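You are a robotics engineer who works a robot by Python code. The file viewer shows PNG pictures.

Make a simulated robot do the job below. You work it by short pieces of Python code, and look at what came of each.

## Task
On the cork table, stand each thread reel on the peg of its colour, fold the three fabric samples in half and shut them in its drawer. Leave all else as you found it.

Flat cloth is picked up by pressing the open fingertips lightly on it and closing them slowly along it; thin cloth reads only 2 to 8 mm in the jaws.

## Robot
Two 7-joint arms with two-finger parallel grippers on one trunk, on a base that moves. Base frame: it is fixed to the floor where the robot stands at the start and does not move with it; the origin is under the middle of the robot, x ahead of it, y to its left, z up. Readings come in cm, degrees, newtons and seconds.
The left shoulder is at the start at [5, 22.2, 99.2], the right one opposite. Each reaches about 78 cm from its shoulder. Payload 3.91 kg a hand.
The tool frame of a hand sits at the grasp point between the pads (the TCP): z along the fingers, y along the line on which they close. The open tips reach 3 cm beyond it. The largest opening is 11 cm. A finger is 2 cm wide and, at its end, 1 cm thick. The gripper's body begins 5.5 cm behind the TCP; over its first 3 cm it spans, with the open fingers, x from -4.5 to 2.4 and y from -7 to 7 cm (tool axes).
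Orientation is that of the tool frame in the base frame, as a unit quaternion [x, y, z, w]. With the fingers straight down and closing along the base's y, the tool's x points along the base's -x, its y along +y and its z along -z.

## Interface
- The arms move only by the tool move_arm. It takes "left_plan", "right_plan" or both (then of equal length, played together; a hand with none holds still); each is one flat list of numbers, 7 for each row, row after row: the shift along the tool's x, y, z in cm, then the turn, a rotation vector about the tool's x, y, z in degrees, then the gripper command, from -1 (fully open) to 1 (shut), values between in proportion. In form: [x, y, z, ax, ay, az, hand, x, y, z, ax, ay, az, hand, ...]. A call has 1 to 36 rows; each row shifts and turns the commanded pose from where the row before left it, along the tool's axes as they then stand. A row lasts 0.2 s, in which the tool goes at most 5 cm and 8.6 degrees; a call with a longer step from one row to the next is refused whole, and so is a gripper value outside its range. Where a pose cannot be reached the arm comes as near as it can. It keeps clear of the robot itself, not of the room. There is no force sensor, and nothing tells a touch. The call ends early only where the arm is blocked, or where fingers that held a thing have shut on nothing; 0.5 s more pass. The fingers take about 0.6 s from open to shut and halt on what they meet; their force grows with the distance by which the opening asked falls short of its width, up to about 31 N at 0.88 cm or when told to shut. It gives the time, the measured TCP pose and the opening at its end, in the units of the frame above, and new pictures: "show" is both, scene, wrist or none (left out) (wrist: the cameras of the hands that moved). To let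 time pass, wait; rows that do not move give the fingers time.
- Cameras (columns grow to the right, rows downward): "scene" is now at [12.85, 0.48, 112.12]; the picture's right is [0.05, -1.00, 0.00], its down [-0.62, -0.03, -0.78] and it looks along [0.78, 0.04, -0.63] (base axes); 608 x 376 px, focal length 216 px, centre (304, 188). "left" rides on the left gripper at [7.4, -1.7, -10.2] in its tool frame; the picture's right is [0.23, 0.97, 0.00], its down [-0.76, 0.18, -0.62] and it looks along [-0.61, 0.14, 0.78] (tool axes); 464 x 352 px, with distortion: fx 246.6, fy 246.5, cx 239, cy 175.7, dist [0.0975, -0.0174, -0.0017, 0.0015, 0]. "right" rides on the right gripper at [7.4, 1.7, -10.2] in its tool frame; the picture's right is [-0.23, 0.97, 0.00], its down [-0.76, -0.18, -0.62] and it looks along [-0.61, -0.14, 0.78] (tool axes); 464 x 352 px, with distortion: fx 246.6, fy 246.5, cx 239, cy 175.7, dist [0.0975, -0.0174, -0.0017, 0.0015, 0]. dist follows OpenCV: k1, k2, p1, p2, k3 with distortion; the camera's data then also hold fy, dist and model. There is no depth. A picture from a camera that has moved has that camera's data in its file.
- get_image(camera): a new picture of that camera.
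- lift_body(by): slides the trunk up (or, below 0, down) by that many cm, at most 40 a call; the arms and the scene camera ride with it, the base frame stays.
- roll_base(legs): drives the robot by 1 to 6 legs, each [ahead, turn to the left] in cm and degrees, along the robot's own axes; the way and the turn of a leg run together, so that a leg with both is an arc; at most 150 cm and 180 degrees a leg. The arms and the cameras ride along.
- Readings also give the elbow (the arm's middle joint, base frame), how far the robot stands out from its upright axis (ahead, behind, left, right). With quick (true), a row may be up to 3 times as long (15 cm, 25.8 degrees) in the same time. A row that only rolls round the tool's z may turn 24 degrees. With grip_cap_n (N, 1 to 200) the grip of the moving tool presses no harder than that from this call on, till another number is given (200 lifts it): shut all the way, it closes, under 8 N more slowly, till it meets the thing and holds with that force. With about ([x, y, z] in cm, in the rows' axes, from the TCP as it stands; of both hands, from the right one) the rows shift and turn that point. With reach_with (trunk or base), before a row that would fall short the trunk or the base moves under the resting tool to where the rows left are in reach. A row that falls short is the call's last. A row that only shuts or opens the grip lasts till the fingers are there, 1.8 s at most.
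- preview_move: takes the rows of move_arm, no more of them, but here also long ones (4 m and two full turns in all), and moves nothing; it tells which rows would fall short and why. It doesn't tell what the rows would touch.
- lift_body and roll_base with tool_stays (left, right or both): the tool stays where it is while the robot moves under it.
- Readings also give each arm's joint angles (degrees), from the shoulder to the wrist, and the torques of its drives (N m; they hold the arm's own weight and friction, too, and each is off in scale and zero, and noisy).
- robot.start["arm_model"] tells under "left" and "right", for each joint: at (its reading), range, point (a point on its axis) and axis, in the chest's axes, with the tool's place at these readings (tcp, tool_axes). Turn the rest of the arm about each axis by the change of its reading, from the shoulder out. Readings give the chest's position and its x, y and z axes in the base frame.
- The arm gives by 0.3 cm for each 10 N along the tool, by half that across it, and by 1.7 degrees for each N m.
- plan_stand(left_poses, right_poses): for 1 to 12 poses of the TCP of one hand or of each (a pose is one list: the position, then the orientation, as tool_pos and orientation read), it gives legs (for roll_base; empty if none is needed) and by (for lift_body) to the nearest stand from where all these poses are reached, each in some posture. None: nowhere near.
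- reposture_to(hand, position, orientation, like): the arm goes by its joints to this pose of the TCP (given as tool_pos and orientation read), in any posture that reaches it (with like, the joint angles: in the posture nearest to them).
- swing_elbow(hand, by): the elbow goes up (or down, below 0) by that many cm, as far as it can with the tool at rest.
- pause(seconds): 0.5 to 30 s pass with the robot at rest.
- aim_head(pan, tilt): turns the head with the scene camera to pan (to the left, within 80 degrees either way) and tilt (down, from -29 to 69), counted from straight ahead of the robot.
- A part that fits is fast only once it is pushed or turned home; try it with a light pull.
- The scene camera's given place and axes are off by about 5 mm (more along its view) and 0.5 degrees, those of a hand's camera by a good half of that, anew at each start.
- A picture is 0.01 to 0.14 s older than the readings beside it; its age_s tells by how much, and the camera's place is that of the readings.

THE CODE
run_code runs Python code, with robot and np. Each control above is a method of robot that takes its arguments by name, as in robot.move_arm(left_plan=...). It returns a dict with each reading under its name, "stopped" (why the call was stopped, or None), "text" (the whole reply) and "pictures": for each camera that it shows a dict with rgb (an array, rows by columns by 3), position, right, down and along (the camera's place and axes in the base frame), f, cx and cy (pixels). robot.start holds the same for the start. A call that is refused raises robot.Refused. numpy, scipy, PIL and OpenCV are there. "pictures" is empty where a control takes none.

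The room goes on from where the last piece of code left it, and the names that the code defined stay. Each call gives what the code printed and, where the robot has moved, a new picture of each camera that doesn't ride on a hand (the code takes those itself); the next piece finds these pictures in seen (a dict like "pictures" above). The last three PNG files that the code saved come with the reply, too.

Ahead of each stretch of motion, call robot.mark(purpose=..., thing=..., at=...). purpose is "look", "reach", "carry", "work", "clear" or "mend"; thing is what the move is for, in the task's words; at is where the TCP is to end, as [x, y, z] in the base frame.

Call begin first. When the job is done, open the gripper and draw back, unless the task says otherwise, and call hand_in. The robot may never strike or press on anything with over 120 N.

Request:
begin()

```text
The code runs in /workdir/runs/start0.
time_s: 0.0
left_tool_pos: [45.39, 10.51, 88.5]
left_orientation: [-0.001, 1.0, 0.0, 0.0]
left_grip_width: 11.0
left_joint angles: [106.9, 30.0, -97.0, 94.1, -75.4, 90.5, -116.7]
left_joint torques: [13.54, 0.01, 3.75, -0.13, 0.11, -0.13, -0.01]
left_elbow: [30.7, 35.4, 106.7]
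right_tool_pos: [38.56, -26.16, 90.14]
right_orientation: [0.001, 1.0, 0.0, 0.001]
right_grip_width: 11.0
right_joint angles: [111.0, 62.1, -95.4, 114.2, -75.7, 97.9, -127.3]
right_joint torques: [8.51, -2.87, 4.23, -1.87, 0.01, -0.02, 0.05]
right_elbow: [19.7, -47.6, 104.6]
trunk travel left (down, up): [-23.4, 24.9]
robot x, y, heading: [0.1, -0.16, -0.1]
stands out: [50.0, 29.0, 42.0, 54.0]
chest position: [-0.0, 0.0, 99.18]
chest axes: [[1.0, 0.0, 0.0], [0.0, 1.0, 0.0], [0.0, 0.0, 1.0]]
head pan, tilt: [3.1, 38.7]
at 0 s; pictures: scene
```

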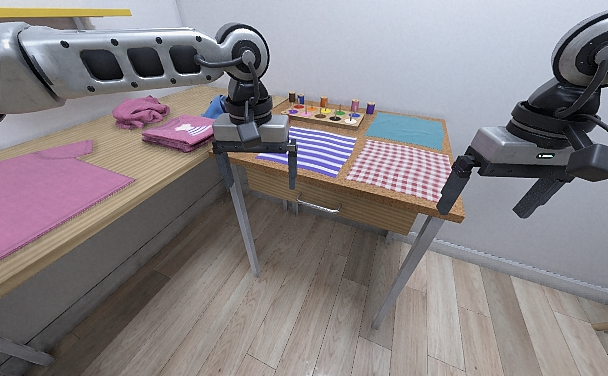

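```python
from PIL import Image
import cv2, json
print(robot.start.keys())
print(robot.start['arm_model'])
print([m for m in dir(robot) if not m.startswith('_')])
def save(p,name,s=2,crop=None):
    im=Image.fromarray(p['rgb'])
    if crop: im=im.crop(crop)
    im=im.resize((int(im.width*s),int(im.height*s)),Image.LANCZOS); im.save(name)
r=robot.get_image(camera='scene'); S0=r['pictures']['scene']
print({k:v for k,v in S0.items() if k!='rgb'})
save(S0,'s.png',5,(190,70,490,260))
L0=robot.get_image(camera='left')['pictures']['left'];R0=robot.get_image(camera='right')['pictures']['right']
print({k:v for k,v in L0.items() if k!='rgb'})
save(L0,'l.png');save(R0,'r.png')
```

```text
dict_keys(['stopped', 'text', 'time_s', 'left_tool_pos', 'left_orientation', 'left_grip_width', 'left_joint angles', 'left_joint torques', 'left_elbow', 'right_tool_pos', 'right_orientation', 'right_grip_width', 'right_joint angles', 'right_joint torques', 'right_elbow', 'trunk travel left (down, up)', 'robot x, y, heading', 'stands out', 'chest position', 'chest axes', 'head pan, tilt', 'pictures', 'arm_model'])
{'left': {'at': [106.88, 29.97, -97.0, 94.05, -75.37, 90.49, -116.67], 'range': [[-66.0, 170.0], [-23.0, 147.0], [-147.0, 147.0], [2.0, 144.0], [-164.0, 164.0], [-115.0, 115.0], [-172.0, 172.0]], 'point': [[5.0, 15.78, 0.0], [5.0, 22.22, 0.0], [12.4, 26.68, 2.25], [30.69, 35.37, 7.54], [36.56, 28.02, 8.13], [45.37, 10.53, 8.32], [45.38, 10.52, 2.82]], 'axis': [[0.0, -1.0, 0.0], [-0.2903, 0.0, 0.9569], [-0.829, -0.4995, -0.2515], [0.2299, 0.1055, -0.9675], [-0.4499, 0.893, -0.0095], [0.8931, 0.45, 0.0002], [-0.0006, 0.0008, 1.0]], 'slides': [False, False, False, False, False, False, False], 'tcp': [45.39, 10.51, -10.68], 'tool_axes': [[-1.0, -0.0012, -0.0006], [-0.0012, 1.0, -0.0008], [0.0006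, -0.0008, -1.0]]}, 'right': {'at': [111.02, 62.11, -95.38, 114.16, -75.65, 97.92, -127.34], 'range': [[-66.0, 170.0], [-23.0, 147.0], [-147.0, 147.0], [2.0, 144.0], [-164.0, 164.0], [-115.0, 115.0], [-172.0, 172.0]], 'point': [[5.0, -15.78, 0.0], [5.0, -22.22, 0.0], [8.9, -30.11, 1.5], [19.71, -47.6, 5.45], [26.74, -41.58, 7.23], [38.52, -26.17, 9.96], [38.53, -26.17, 4.46]], 'axis': [[0.0, -1.0, 0.0], [0.3587, 0.0, -0.9334], [0.4367, -0.8838, 0.1678], [-0.2798, 0.0439, 0.9591], [0.6014, 0.7867, 0.1394], [-0.7944, 0.6074, -0.0011], [0.0019, 0.0006, -1.0]], 'slides': [False, False, False, False, False, False, False], 'tcp': [38.56, -26.16, -9.04], 'tool_axes': [[-1.0, 0.0012, -0.0019], [0.0012, 1.0, 0.0006], [0.0019, 0.0006, -1.0]]}}
['Refused', 'start']
{'position': array([ 12.85,   0.48, 112.12]), 'right': array([ 0.0545, -0.9985,  0.    ]), 'down': array([-0.6248, -0.0341, -0.78  ]), 'along': array([ 0.7789,  0.0425, -0.6258]), 'f': 216.2, 'cx': 304.0, 'cy': 188.0, 'age_s': 0.032}
{'position': array([37.97,  8.88, 98.77]), 'right': array([-2.285e-01,  9.736e-01, -6.000e-04]), 'down': array([0.7617, 0.1791, 0.6226]), 'along': array([ 0.6062,  0.1418, -0.7825]), 'f': 246.6, 'cx': 239.0, 'cy': 175.7, 'fy': 246.5, 'dist': array([ 0.0975, -0.0174, -0.0017,  0.0015,  0.    ]), 'model': 'radial', 'age_s': 0.034}
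at 0 s; pictures: s.png, l.png, r.png
```

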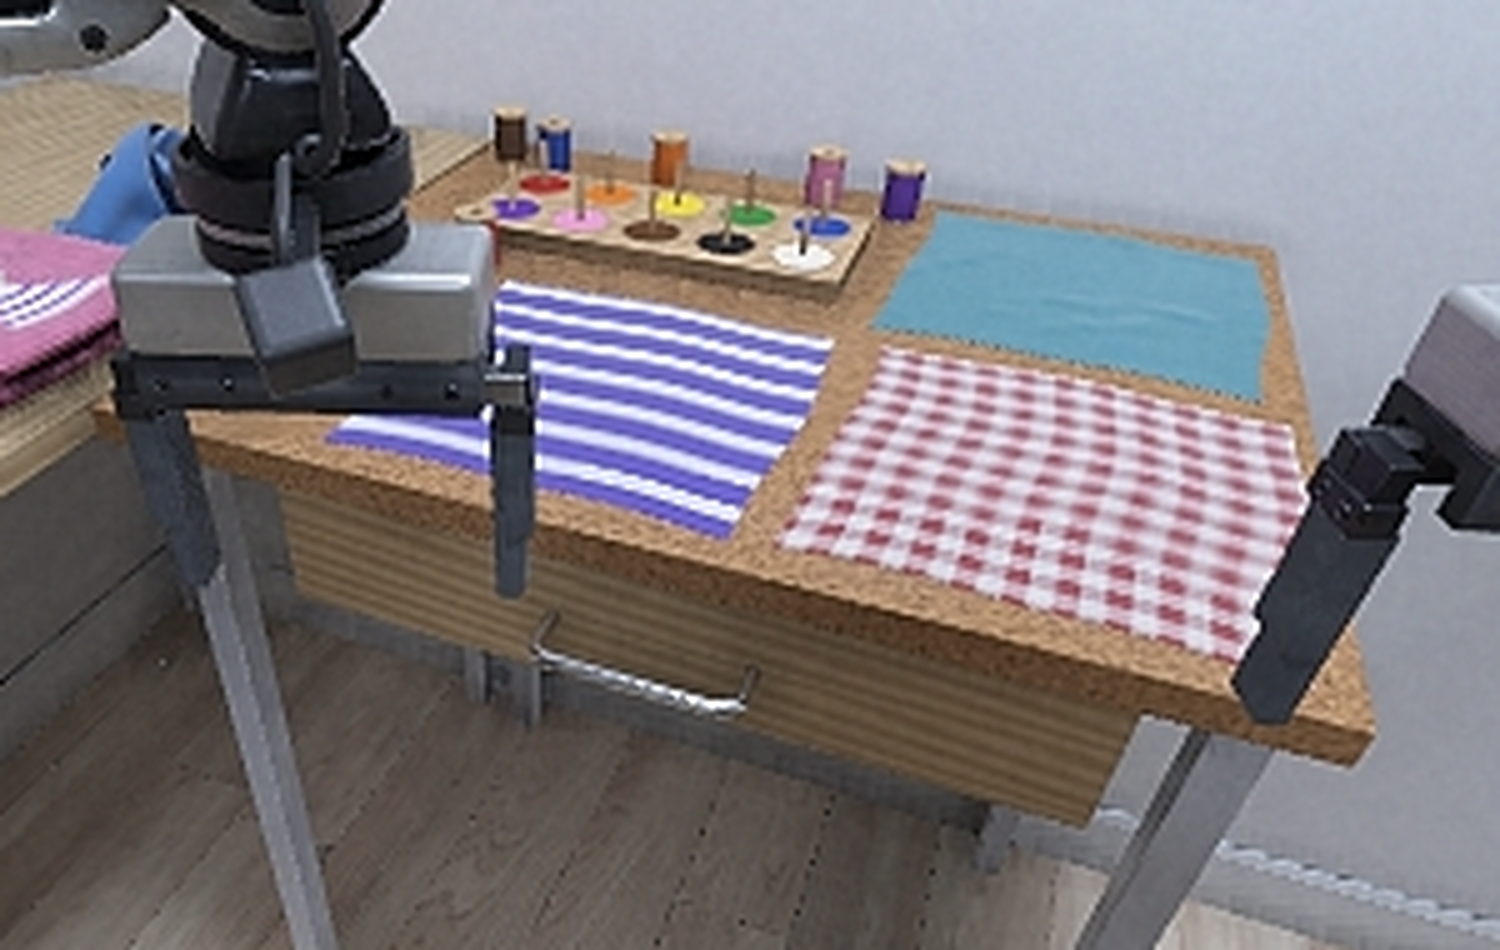

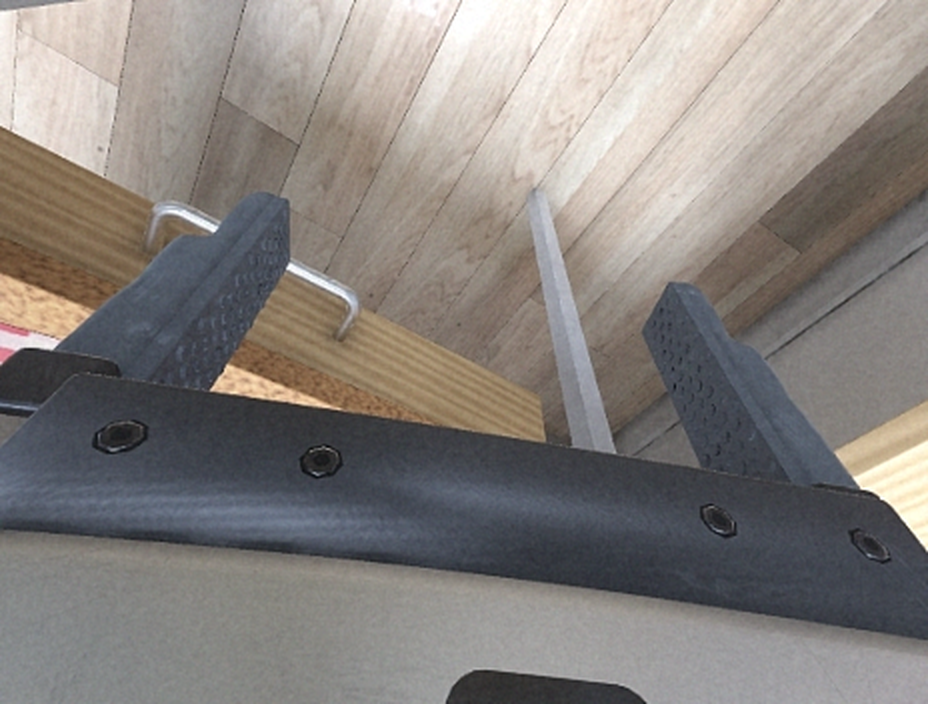

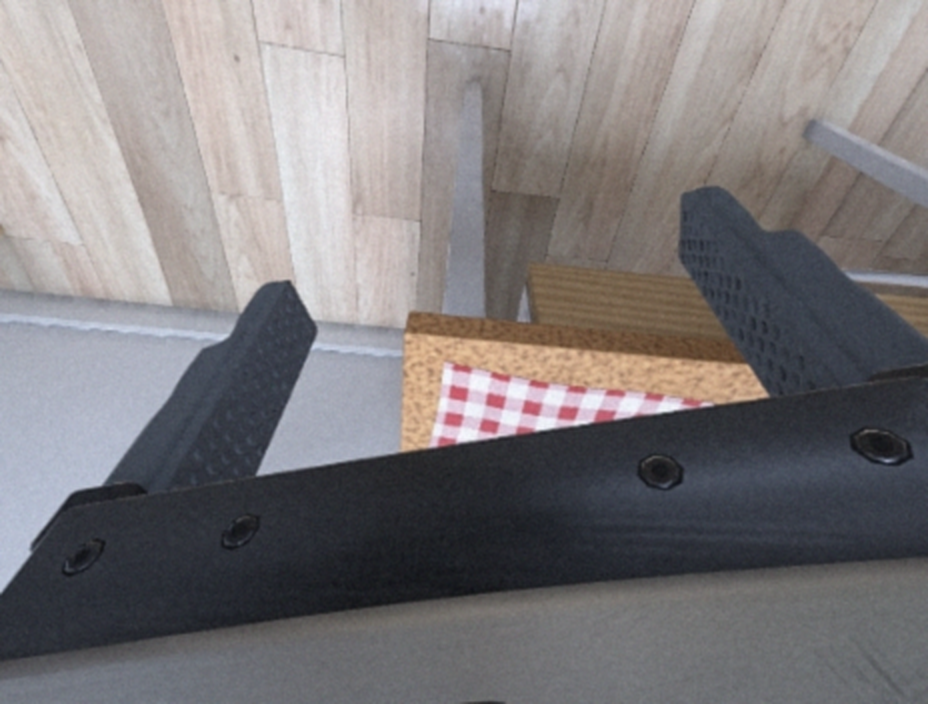

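```python
from scipy.spatial.transform import Rotation as Rot, Slerp
def ray(p,u,v):
    if 'dist' in p:
        K=np.array([[p['f'],0,p['cx']],[0,p['fy'],p['cy']],[0,0,1]])
        x,y=cv2.undistortPoints(np.array([[[u,v]]],float),K,np.array(p['dist'],float))[0,0]
    else: x,y=(u-p['cx'])/p['f'],(v-p['cy'])/p['f']
    d=x*np.array(p['right'])+y*np.array(p['down'])+np.array(p['along'])
    return np.array(p['position'],float),d/np.linalg.norm(d)
def onz(p,u,v,z):
    o,d=ray(p,u,v); return o+d*(z-o[2])/d[2]
def proj(p,X):
    X=np.array(X,float)-p['position']; c=np.array([X@p['right'],X@p['down'],X@p['along']])
    if 'dist' in p:
        K=np.array([[p['f'],0,p['cx']],[0,p['fy'],p['cy']],[0,0,1]])
        return cv2.projectPoints(c[None],np.zeros(3),np.zeros(3),K,np.array(p['dist'],float))[0][0,0]
    return np.array([p['cx']+p['f']*c[0]/c[2],p['cy']+p['f']*c[1]/c[2]])
def tri(*obs):
    A=np.zeros((3,3));b=np.zeros(3);rs=[]
    for p,u,v in obs:
        o,d=ray(p,u,v);M=np.eye(3)-np.outer(d,d);A+=M;b+=M@o;rs.append((o,M))
    X=np.linalg.solve(A,b);return X,[round(float(np.linalg.norm(M@(X-o))),2) for o,M in rs]
np.set_printoptions(precision=2,suppress=True)
c=lambda x,y:(x/5+190,y/5+70)
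print('corner',tri((S0,*c(1375,730)),(R0,202,166.5)))
print('corner low',tri((S0,*c(1355,768)),(R0,204.5,156)))
print('drawer lowright',tri((S0,*c(1090,826)),(R0,264.5,132)))
print('handle L root',tri((S0,*c(555,617)),(L0,170,168)))
print('handle R root',tri((S0,*c(752,670)),(L0,75,124)))
print('handle L',tri((S0,*c(538,650)),(L0,177,149)))
print('handle R',tri((S0,*c(738,706)),(L0,80,103)))
print('drawer lowleft',tri((S0,*c(297,592)),(L0,271,197)))
print('leg',tri((S0,257,276),(L0,267,95)), onz(S0,257,276,0),onz(S0,375,328,0))
for z in (72,74,76):
  print(z,[onz(S0,*c(*q),z) for q in [(1375,730),(93,405),(1275,247),(495,143)]])
```

```text
corner (array([ 46.03, -31.71,  78.98]), [0.41, 0.41])
corner low (array([ 45.97, -31.72,  76.87]), [0.29, 0.29])
drawer lowright (array([ 49.92, -24.6 ,  67.41]), [0.42, 0.42])
handle L root (array([59.75,  4.14, 72.13]), [0.33, 0.33])
handle R root (array([56.08, -6.81, 71.88]), [0.37, 0.37])
handle L (array([55.92,  4.88, 72.98]), [0.4, 0.4])
handle R (array([53.2 , -5.83, 71.96]), [0.38, 0.38])
drawer lowleft (array([61.15, 19.1 , 72.46]), [0.0, 0.0])
leg (array([67.42, 26.25, 11.89]), [0.34, 0.34]) [73.79 29.68  0.  ] [ 51.73 -30.01   0.  ]
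72 [array([ 53.62, -38.46,  72.  ]), array([83.08, 40.32, 72.  ]), array([120.25, -62.93,  72.  ]), array([149.57,  17.13,  72.  ])]
74 [array([ 51.59, -36.52,  74.  ]), array([79.58, 38.34, 74.  ]), array([114.89, -59.76,  74.  ]), array([142.76,  16.3 ,  74.  ])]
76 [array([ 49.55, -34.58,  76.  ]), array([76.08, 36.35, 76.  ]), array([109.54, -56.6 ,  76.  ]), array([135.94,  15.47,  76.  ])]
at 0 s; pictures: none, as the robot has not moved
```

```python
print('gingham corner',tri((S0,*c(1240,662)),(R0,222,182)))
z=78.7
for n,q in dict(FR=(1375,730),FL=(93,405),BR=(1275,247),BL=(495,143),s1=(327,440),s2=(728,538),s3=(835,342),s4=(505,283),g1=(778,545),g3=(1292,427),g4=(882,347),t1=(872,327),t2=(1258,402),t3=(1260,262),t4=(935,212),brown=(511,160),blue=(556,170),orange=(670,183),pink=(825,207),purple=(902,220),b1=(835,300),b2=(872,235)).items():
    print(n,onz(S0,*c(*q),z))
save(S0,'s.png',12,(270,85,390,140))
save(S0,'s2.png',2.5)
```

```text
gingham corner (array([ 52.62, -30.85,  75.49]), [1.46, 1.46])
FR [ 46.81 -31.96  78.7 ]
FL [71.35 33.67 78.7 ]
BR [102.31 -52.34  78.7 ]
BL [126.74  14.35  78.7 ]
s1 [67.95 18.02 78.7 ]
s2 [59.26 -5.3  78.7 ]
s3 [ 82.82 -14.06  78.7 ]
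s4 [91.63  9.76 78.7 ]
g1 [58.78 -7.87 78.7 ]
g3 [ 72.66 -40.24  78.7 ]
g4 [ 82.22 -17.18  78.7 ]
t1 [ 85.37 -17.01  78.7 ]
t2 [ 75.73 -39.55  78.7 ]
t3 [ 99.01 -49.72  78.7 ]
t4 [109.   -26.28  78.7 ]
brown [121.36  12.19  78.7 ]
blue [118.57   7.59  78.7 ]
orange [115.4   -3.25  78.7 ]
pink [109.74 -16.83  78.7 ]
purple [106.87 -23.04  78.7 ]
b1 [ 89.86 -15.01  78.7 ]
b2 [103.2  -19.89  78.7 ]
at 0 s; pictures: s.png, s2.png
```

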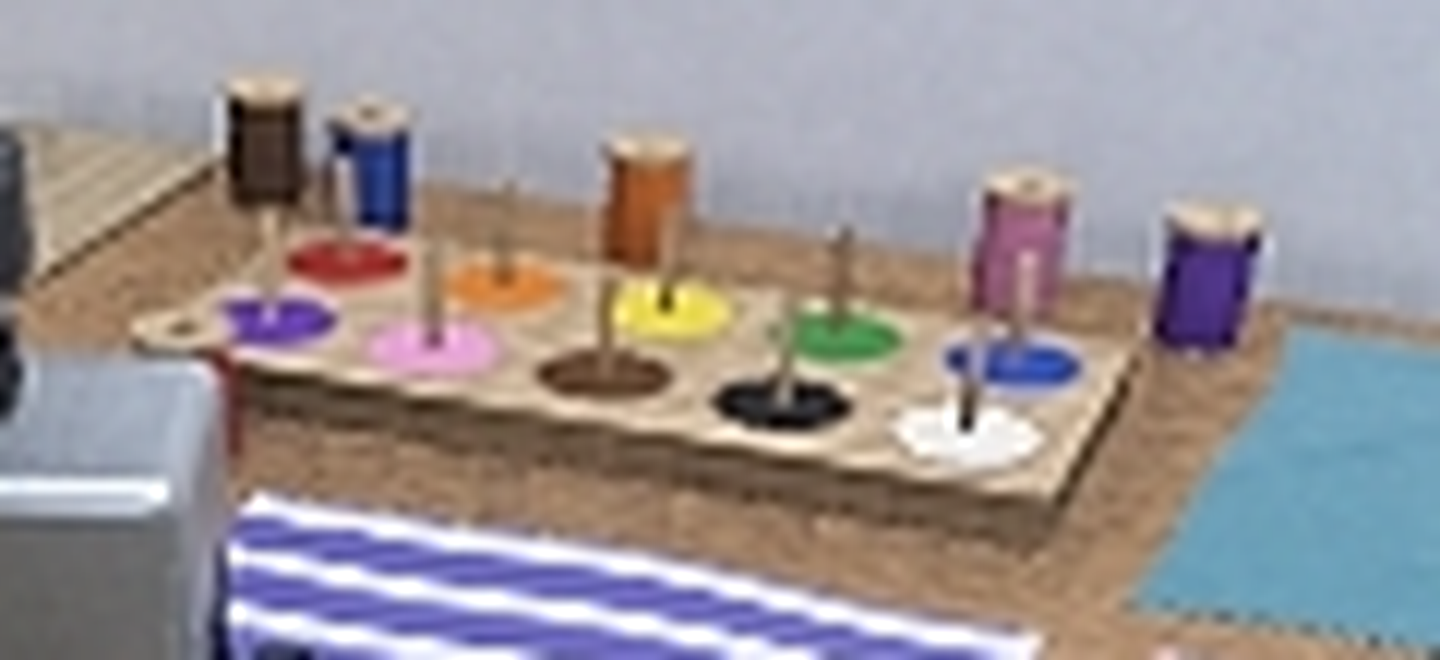

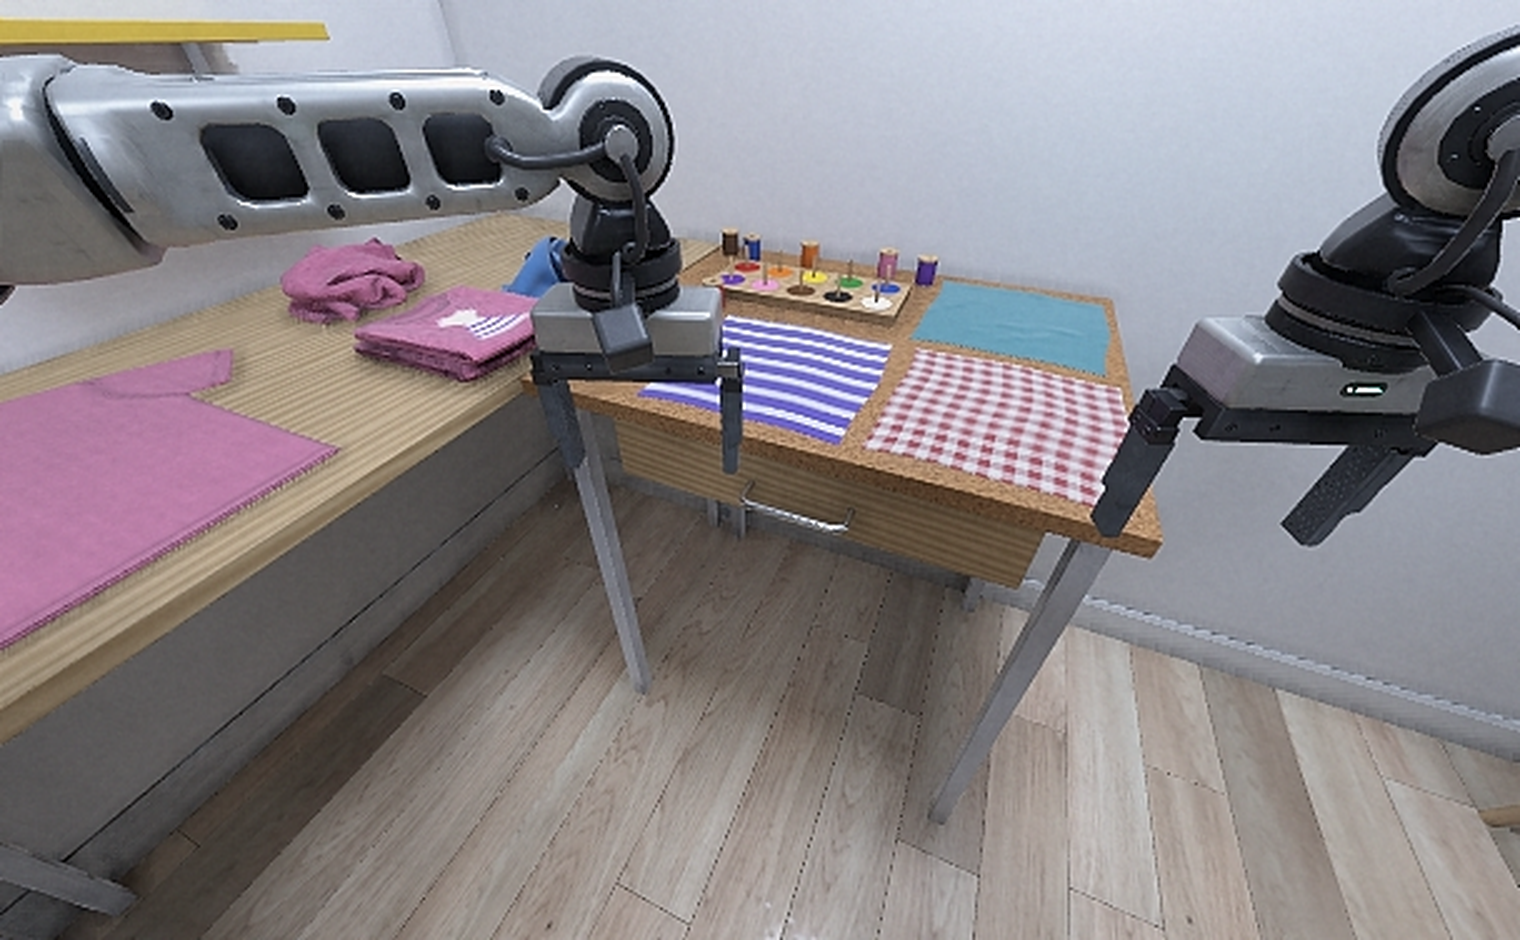

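```python
robot.mark(purpose='look',thing='cork table legs and floor room',at=[45.4,10.5,88.5])
r=robot.aim_head(pan=0,tilt=69); S1=r['pictures']['scene']
print(r['text']); print({k:v for k,v in S1.items() if k!='rgb'})
save(S1,'s.png',2.5)
```

```text
time_s: 1.4
left_tool_pos: [45.39, 10.51, 88.5]
left_orientation: [-0.001, 1.0, 0.0, 0.0]
left_grip_width: 11.0
left_joint angles: [106.9, 30.0, -97.0, 94.1, -75.4, 90.5, -116.7]
left_joint torques: [13.65, 0.16, 3.8, -0.14, 0.11, -0.12, -0.02]
left_elbow: [30.7, 35.4, 106.7]
right_tool_pos: [38.56, -26.16, 90.14]
right_orientation: [0.001, 1.0, 0.0, 0.001]
right_grip_width: 11.0
right_joint angles: [111.0, 62.1, -95.4, 114.2, -75.7, 97.9, -127.3]
right_joint torques: [8.71, -2.72, 4.44, -1.74, 0.0, -0.06, 0.0]
right_elbow: [19.7, -47.6, 104.6]
trunk travel left (down, up): [-23.4, 24.9]
robot x, y, heading: [0.1, -0.16, -0.1]
stands out: [50.0, 29.0, 42.0, 54.0]
chest position: [-0.0, 0.0, 99.18]
chest axes: [[1.0, 0.0, 0.0], [0.0, 1.0, 0.0], [0.0, 0.0, 1.0]]
head pan, tilt: [-0.1, 68.8]
{'position': array([  9.72,  -0.01, 108.21]), 'right': array([-0., -1.,  0.]), 'down': array([-0.93,  0.  , -0.36]), 'along': array([ 0.36, -0.  , -0.93]), 'f': 216.2, 'cx': 304.0, 'cy': 188.0, 'age_s': 0.045}
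at 1 s; pictures: scene, s.png
```

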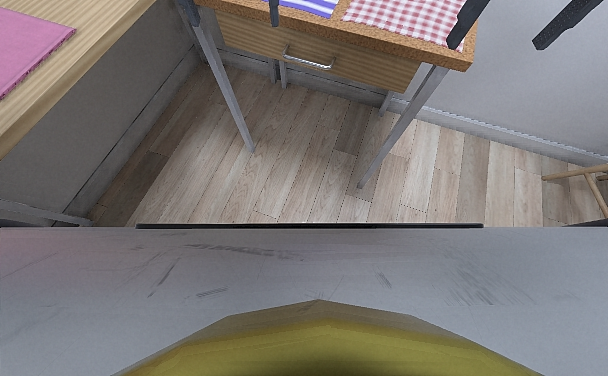

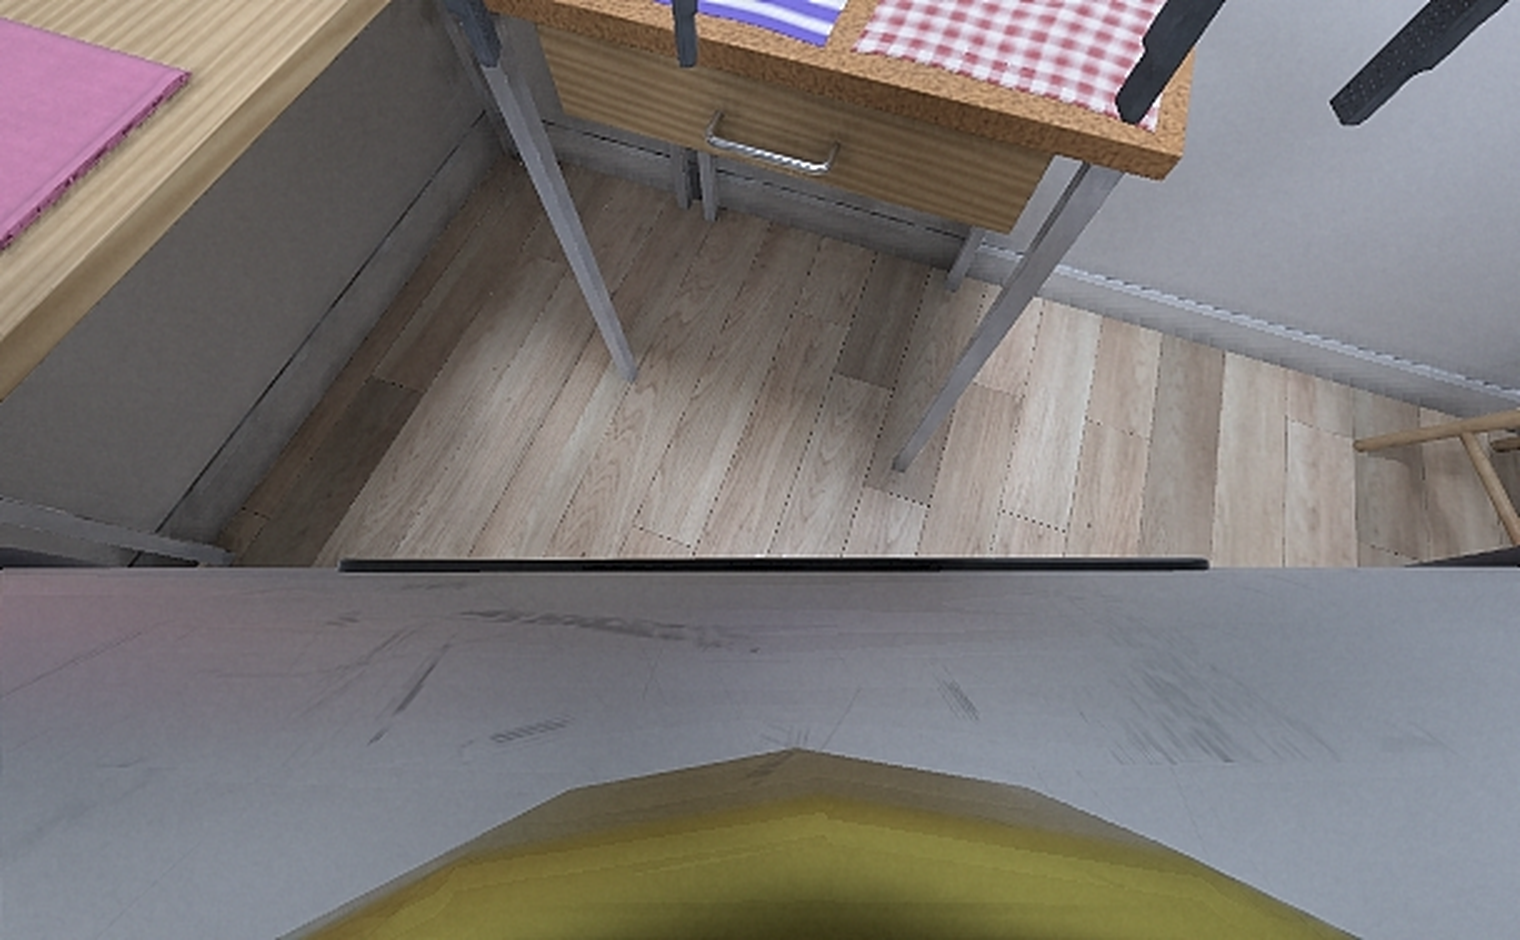

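```python
ST=r
def upd(r):
    global ST
    ST=r
    if r.get('stopped'): print('STOPPED:',r['stopped'])
    return r
def pose(h): return np.array(ST[h+'_tool_pos'],float),Rot.from_quat(ST[h+'_orientation'])
R00=Rot.from_quat([1,0,0,0])
def oriW(yaw,tilt=0,roll=0): return Rot.from_euler('z',yaw,degrees=True)*Rot.from_euler('y',-tilt,degrees=True)*R00*Rot.from_euler('z',roll,degrees=True)
G={'left':-1.0,'right':-1.0}
def gw(w): return float(np.clip(1-2*w/11.0,-1,1))
def rows_from(h,poses):
    p,R=pose(h);out=[]
    for q,Q,g in poses:
        d=R.inv().apply(np.array(q)-p);w=(R.inv()*Q).as_rotvec(degrees=True)
        out+= [float(x) for x in (*d,*w,g)];p,R=np.array(q,float),Q
    return out
def seg(a,b,n,ease=False):
    out=[];rv=(a[1].inv()*b[1]).as_rotvec()
    for i in range(1,n+1):
        t=i/n
        if ease: t=0.5*t+0.5*(3*t*t-2*t**3)
        out.append((np.array(a[0])+(np.array(b[0])-np.array(a[0]))*t,a[1]*Rot.from_rotvec(rv*t),a[2]+(b[2]-a[2])*t))
    return out
def nrows(a,b,v=4.5,w=8.0):
    return max(1,int(np.ceil(max(np.linalg.norm(np.array(b[0])-a[0])/v,np.degrees((a[1].inv()*b[1]).magnitude())/w))))
def cur(h): return (*pose(h),G[h])
def path(h,wps,start=None):
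    a=start or cur(h);out=[]
    for w in wps:
        v=w[3] if len(w)>3 else 4.5
        b=(np.array(w[0],float),w[1] if w[1] is not None else a[1],w[2] if w[2] is not None else a[2])
        out+=seg(a,b,nrows(a,b,v));a=b
    return out
def brief():
    for h in ('left','right'):
        print(h,ST[h+'_tool_pos'],ST[h+'_orientation'],'w',ST[h+'_grip_width'],'q',ST[h+'_joint angles'],'el',ST[h+'_elbow'])
    print('base',ST['robot x, y, heading'],'chest',ST['chest position'],'t',ST['time_s'])
def plans(left,right):
    n=max(len(left or []),len(right or []));kw={}
    for h,P in (('left',left),('right',right)):
        if P: kw[h+'_plan']=rows_from(h,list(P)+[P[-1]]*(n-len(P)))
    return kw
def play(left=None,right=None,**k):
    r=upd(robot.move_arm(**plans(left,right),**k))
    for h,P in (('left',left),('right',right)):
        if P: G[h]=P[-1][2]
    return r
def prev(left=None,right=None):
    r=robot.preview_move(**plans(left,right));print(r['text']);return r
def img(c): return robot.get_image(camera=c)['pictures'][c]
n=22
PL=[(pose('left')[0]+(np.array([38,29,93])-pose('left')[0])*i/n,oriW(-180+170*i/n),gw(11-4.5*i/n)) for i in range(1,n+1)]
PR=[(pose('right')[0]+(np.array([36,-29,93])-pose('right')[0])*i/n,oriW(180-170*i/n),gw(11-4.5*i/n)) for i in range(1,n+1)]
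prev(PL,PR)
```

```text
every row is in reach
at 1 s; pictures: scene
```

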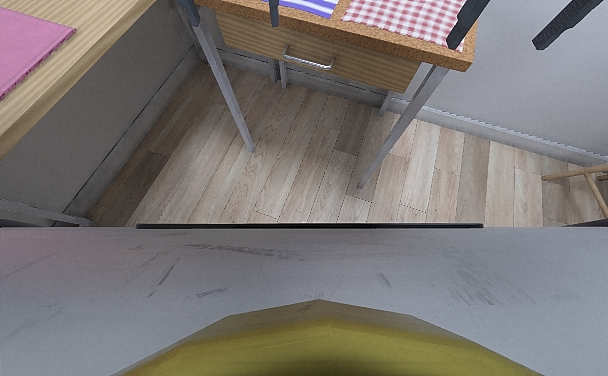

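```python
robot.mark(purpose='reach',thing='thread reels',at=[38,29,93])
r=play(PL,PR,show='wrist');brief();print(r['stands out'])
L1=r['pictures']['left'];R1=r['pictures']['right']
save(L1,'l.png');save(R1,'r.png')
```

```text
left [38.01, 29.04, 92.88] [0.996, -0.085, 0.002, 0.002] w 6.5 q [127.1, 64.7, -109.4, 112.2, -70.3, 97.4, 36.5] el [16.9, 48.3, 107.4]
right [36.01, -28.97, 93.02] [0.996, 0.086, 0.0, -0.001] w 6.5 q [122.1, 67.9, -101.4, 116.4, -70.8, 101.1, 39.3] el [16.2, -49.1, 105.8]
base [0.1, -0.16, -0.1] chest [-0.0, 0.0, 99.22] t 6.2
[48.0, 29.0, 55.0, 56.0]
at 6 s; pictures: scene, l.png, r.png
```

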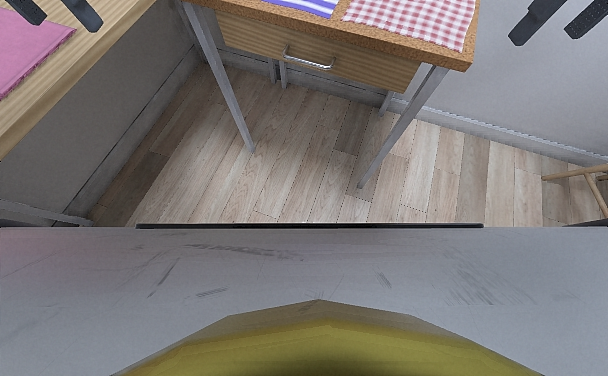

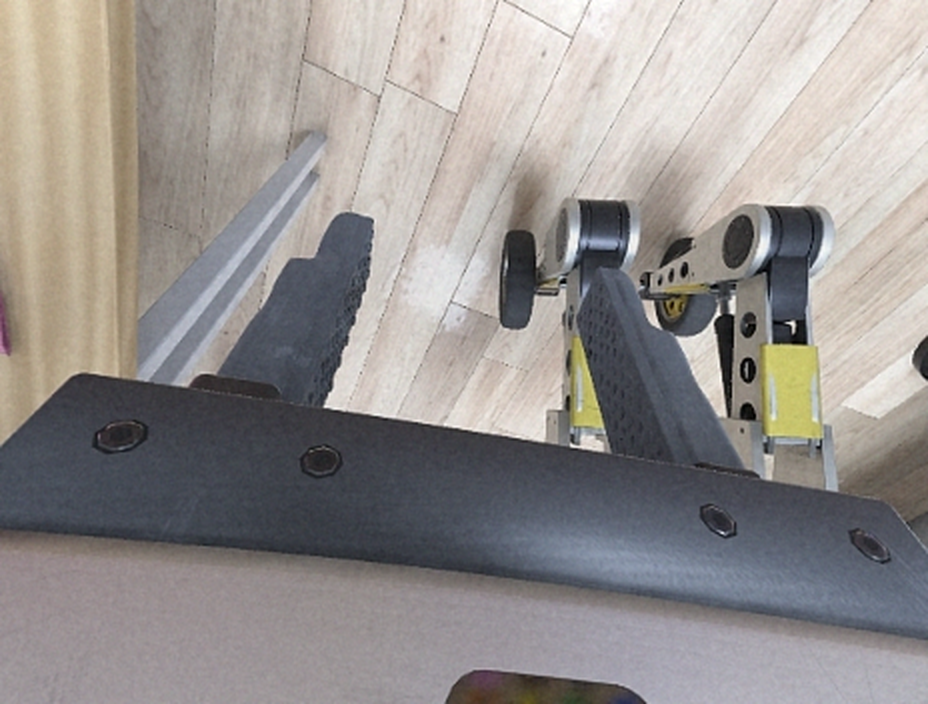

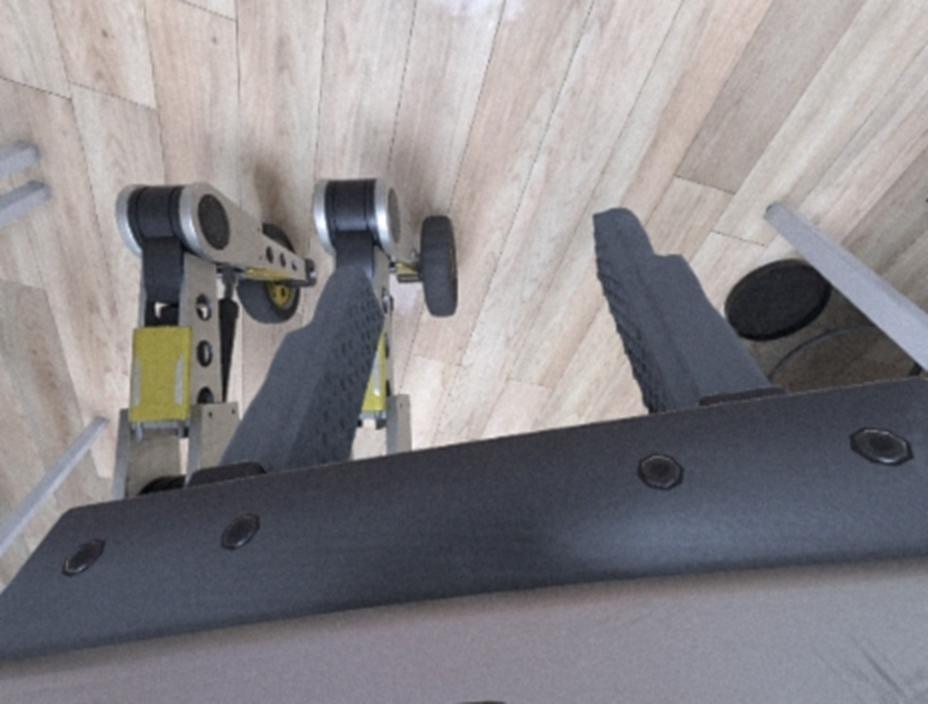

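```python
def mkT(FR,FL):
    global TO,TYAW,TU,TV
    FR=np.array(FR);FL=np.array(FL);TO=(FR+FL)/2;TV=(FL-FR)/np.linalg.norm(FL-FR);TU=np.array([TV[1],-TV[0]]);TYAW=np.degrees(np.arctan2(TU[1],TU[0]))
def toT(X): return np.array([(X[:2]-TO)@TU,(X[:2]-TO)@TV,X[2]])
def W(u,v,z): return np.array([*(TO+u*TU+v*TV),z])
def ori(yaw=0,tilt=0,roll=0): return oriW(TYAW+yaw,tilt,roll)
mkT([46.81,-31.96],[71.35,33.67]);print(TO,TYAW)
print('knee L',tri((L1,603/2,212/2),(R1,157/2,197/2)))
print('knee R',tri((L1,790/2,218/2),(R1,352/2,192/2)))
print('thigh L yellow top',tri((L1,590/2,425/2),(R1,162/2,420/2)))
print('wheel L',onz(L1,518/2,280/2,10),'wheel R',onz(R1,440/2,265/2,10))
for n,X in dict(cleg=onz(L1,318/2,135/2,0),cleg2=onz(L1,312/2,178/2,0),rleg=onz(R1,772/2,207/2,0),lid=onz(R1,778/2,300/2,0),bleg=onz(R1,105/2,422/2,0),sleg=onz(S1,92,222,0),stool=onz(S1,542,178,0),cedge=onz(L1,135/2,200/2,78),cedge2=onz(S1,0,140,78),cedge3=onz(S1,150,0,78),wall=onz(S1,480,134,0),wall2=onz(S1,590,165,0)).items(): print(n,X,toT(X))
print(toT(np.array([0.1,-0.16,0])))
S1b=seen['scene']
for n,a,b in [('FR',c(1375,730),(1181/2.5,156/2.5)),('s2',c(728,538),(826/2.5,44/2.5)),('g1',c(778,545),(856/2.5,51/2.5))]: print(n,tri((S0,*a),(S1b,*b)))
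```

```text
[59.08  0.86] -20.50149241088798
knee L (array([20.71, 11.82, 41.79]), [0.21, 0.21])
knee R (array([ 20.48, -12.04,  41.3 ]), [0.13, 0.13])
thigh L yellow top (array([-0.4 , 12.34, 59.37]), [0.07, 0.07])
wheel L [-8.35 17.37 10.  ] wheel R [ -7.16 -18.34  10.  ]
cleg [15.32 58.57  0.  ] [-61.2   38.73   0.  ]
cleg2 [ 6.96 61.07  0.  ] [-69.9   38.15   0.  ]
rleg [ -3.54 -88.43   0.  ] [ -27.39 -105.56    0.  ]
lid [-27.18 -97.18   0.  ] [ -46.46 -122.04    0.  ]
bleg [-59.42  84.54   0.  ] [-140.31   36.88    0.  ]
sleg [ 33.47 107.23   0.  ] [-61.25  90.66   0.  ]
stool [  57.39 -130.21    0.  ] [  44.32 -123.36    0.  ]
cedge [34.21 46.19 78.  ] [-39.17  33.75  78.  ]
cedge2 [29.98 49.82 78.  ] [-44.4   35.68  78.  ]
cedge3 [67.15 34.75 78.  ] [-4.31 34.57 78.  ]
wall [  86.01 -104.78    0.  ] [ 62.22 -89.52   0.  ]
wall2 [  65.29 -160.28    0.  ] [  62.25 -148.75    0.  ]
[-54.89 -21.61   0.  ]
FR (array([ 47.58, -32.73,  77.94]), [0.03, 0.03])
s2 (array([56.98, -5.19, 80.35]), [0.17, 0.17])
g1 (array([58.46, -7.94, 78.94]), [0.13, 0.13])
at 6 s; pictures: none, as the robot has not moved
```

```python
from scipy.optimize import fsolve,least_squares
def sim(s,legs):
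    x,y,h=s
    for a,t in legs:
        for i in range(100):
            hm=np.radians(h+t/200);x+=a/100*np.cos(hm);y+=a/100*np.sin(hm);h+=t/100
    return np.array([x,y,h])
def baseT():
    b=ST['robot x, y, heading'];t=toT(np.array([b[0],b[1],0]));return np.array([t[0],t[1],b[2]-TYAW])
s=baseT()
f=lambda q:[[q[0],q[1]],[q[0],-(s[2]+q[1])],[3,0]]
q=fsolve(lambda q:sim(s,f(q))[:2]-[-20,2],[20,30]);legs=[[round(float(a),1),round(float(t),1)] for a,t in f(q)];print(s,legs)
robot.mark(purpose='reach',thing='thread reels',at=[float(x) for x in W(18,31,93)])
r=upd(robot.roll_base(legs=legs));brief();print(baseT())
Smid=r['pictures']['scene']
r=upd(robot.aim_head(pan=0,tilt=42));S2=r['pictures']['scene'];print({k:v for k,v in S2.items() if k!='rgb'})
save(S2,'s.png',2.5)
```

```text
[-54.89 -21.61  20.4 ] [[20.7, 42.3], [20.7, -62.7], [3.0, 0.0]]
left [87.45, 23.6, 92.87] [0.965, -0.262, -0.001, 0.001] w 6.5 q [126.8, 64.5, -109.2, 112.1, -70.3, 97.6, 36.4] el [74.6, 49.0, 107.4]
right [65.22, -29.97, 93.0] [0.996, -0.091, -0.001, -0.001] w 6.5 q [122.0, 68.0, -101.2, 116.5, -70.9, 101.2, 39.0] el [39.6, -41.8, 105.8]
base [41.73, 10.24, -20.6] chest [41.69, 9.83, 99.22] t 11.8
[-19.54   2.71  -0.1 ]
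{'position': array([ 53.5 ,   5.38, 111.66]), 'right': array([-0.35, -0.94,  0.  ]), 'down': array([-0.63,  0.24, -0.74]), 'along': array([ 0.7 , -0.26, -0.67]), 'f': 216.2, 'cx': 304.0, 'cy': 188.0, 'age_s': 0.02}
at 13 s; pictures: scene, s.png
```

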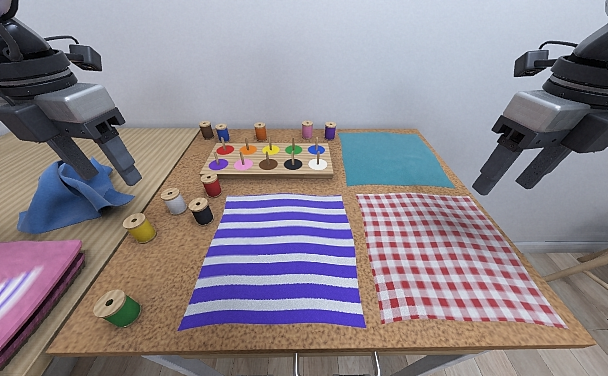

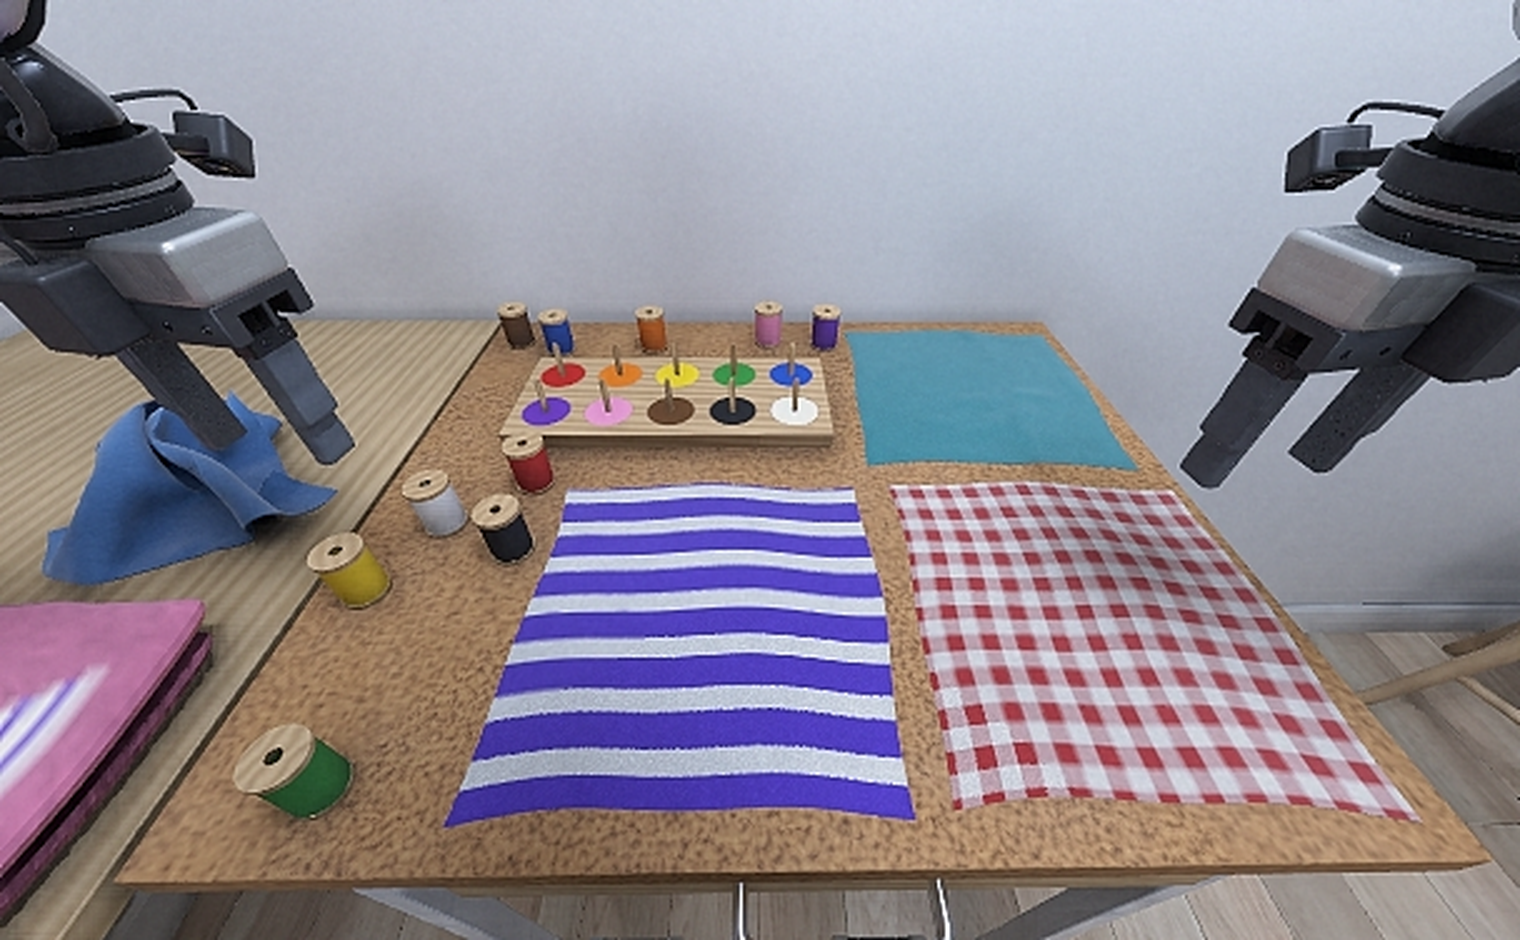

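```python
def avg(c,n=4):
    ps=[img(c) for i in range(n)];p=dict(ps[-1]);p['rgb']=np.mean([q['rgb'] for q in ps],0).round().astype(np.uint8);return p
S2=avg('scene');L2=avg('left');R2=avg('right')
save(S2,'s.png',9,(190,112,350,200));save(L2,'l.png',3);save(R2,'r.png',3)
```

```text
at 13 s; pictures: s.png, l.png, r.png
```

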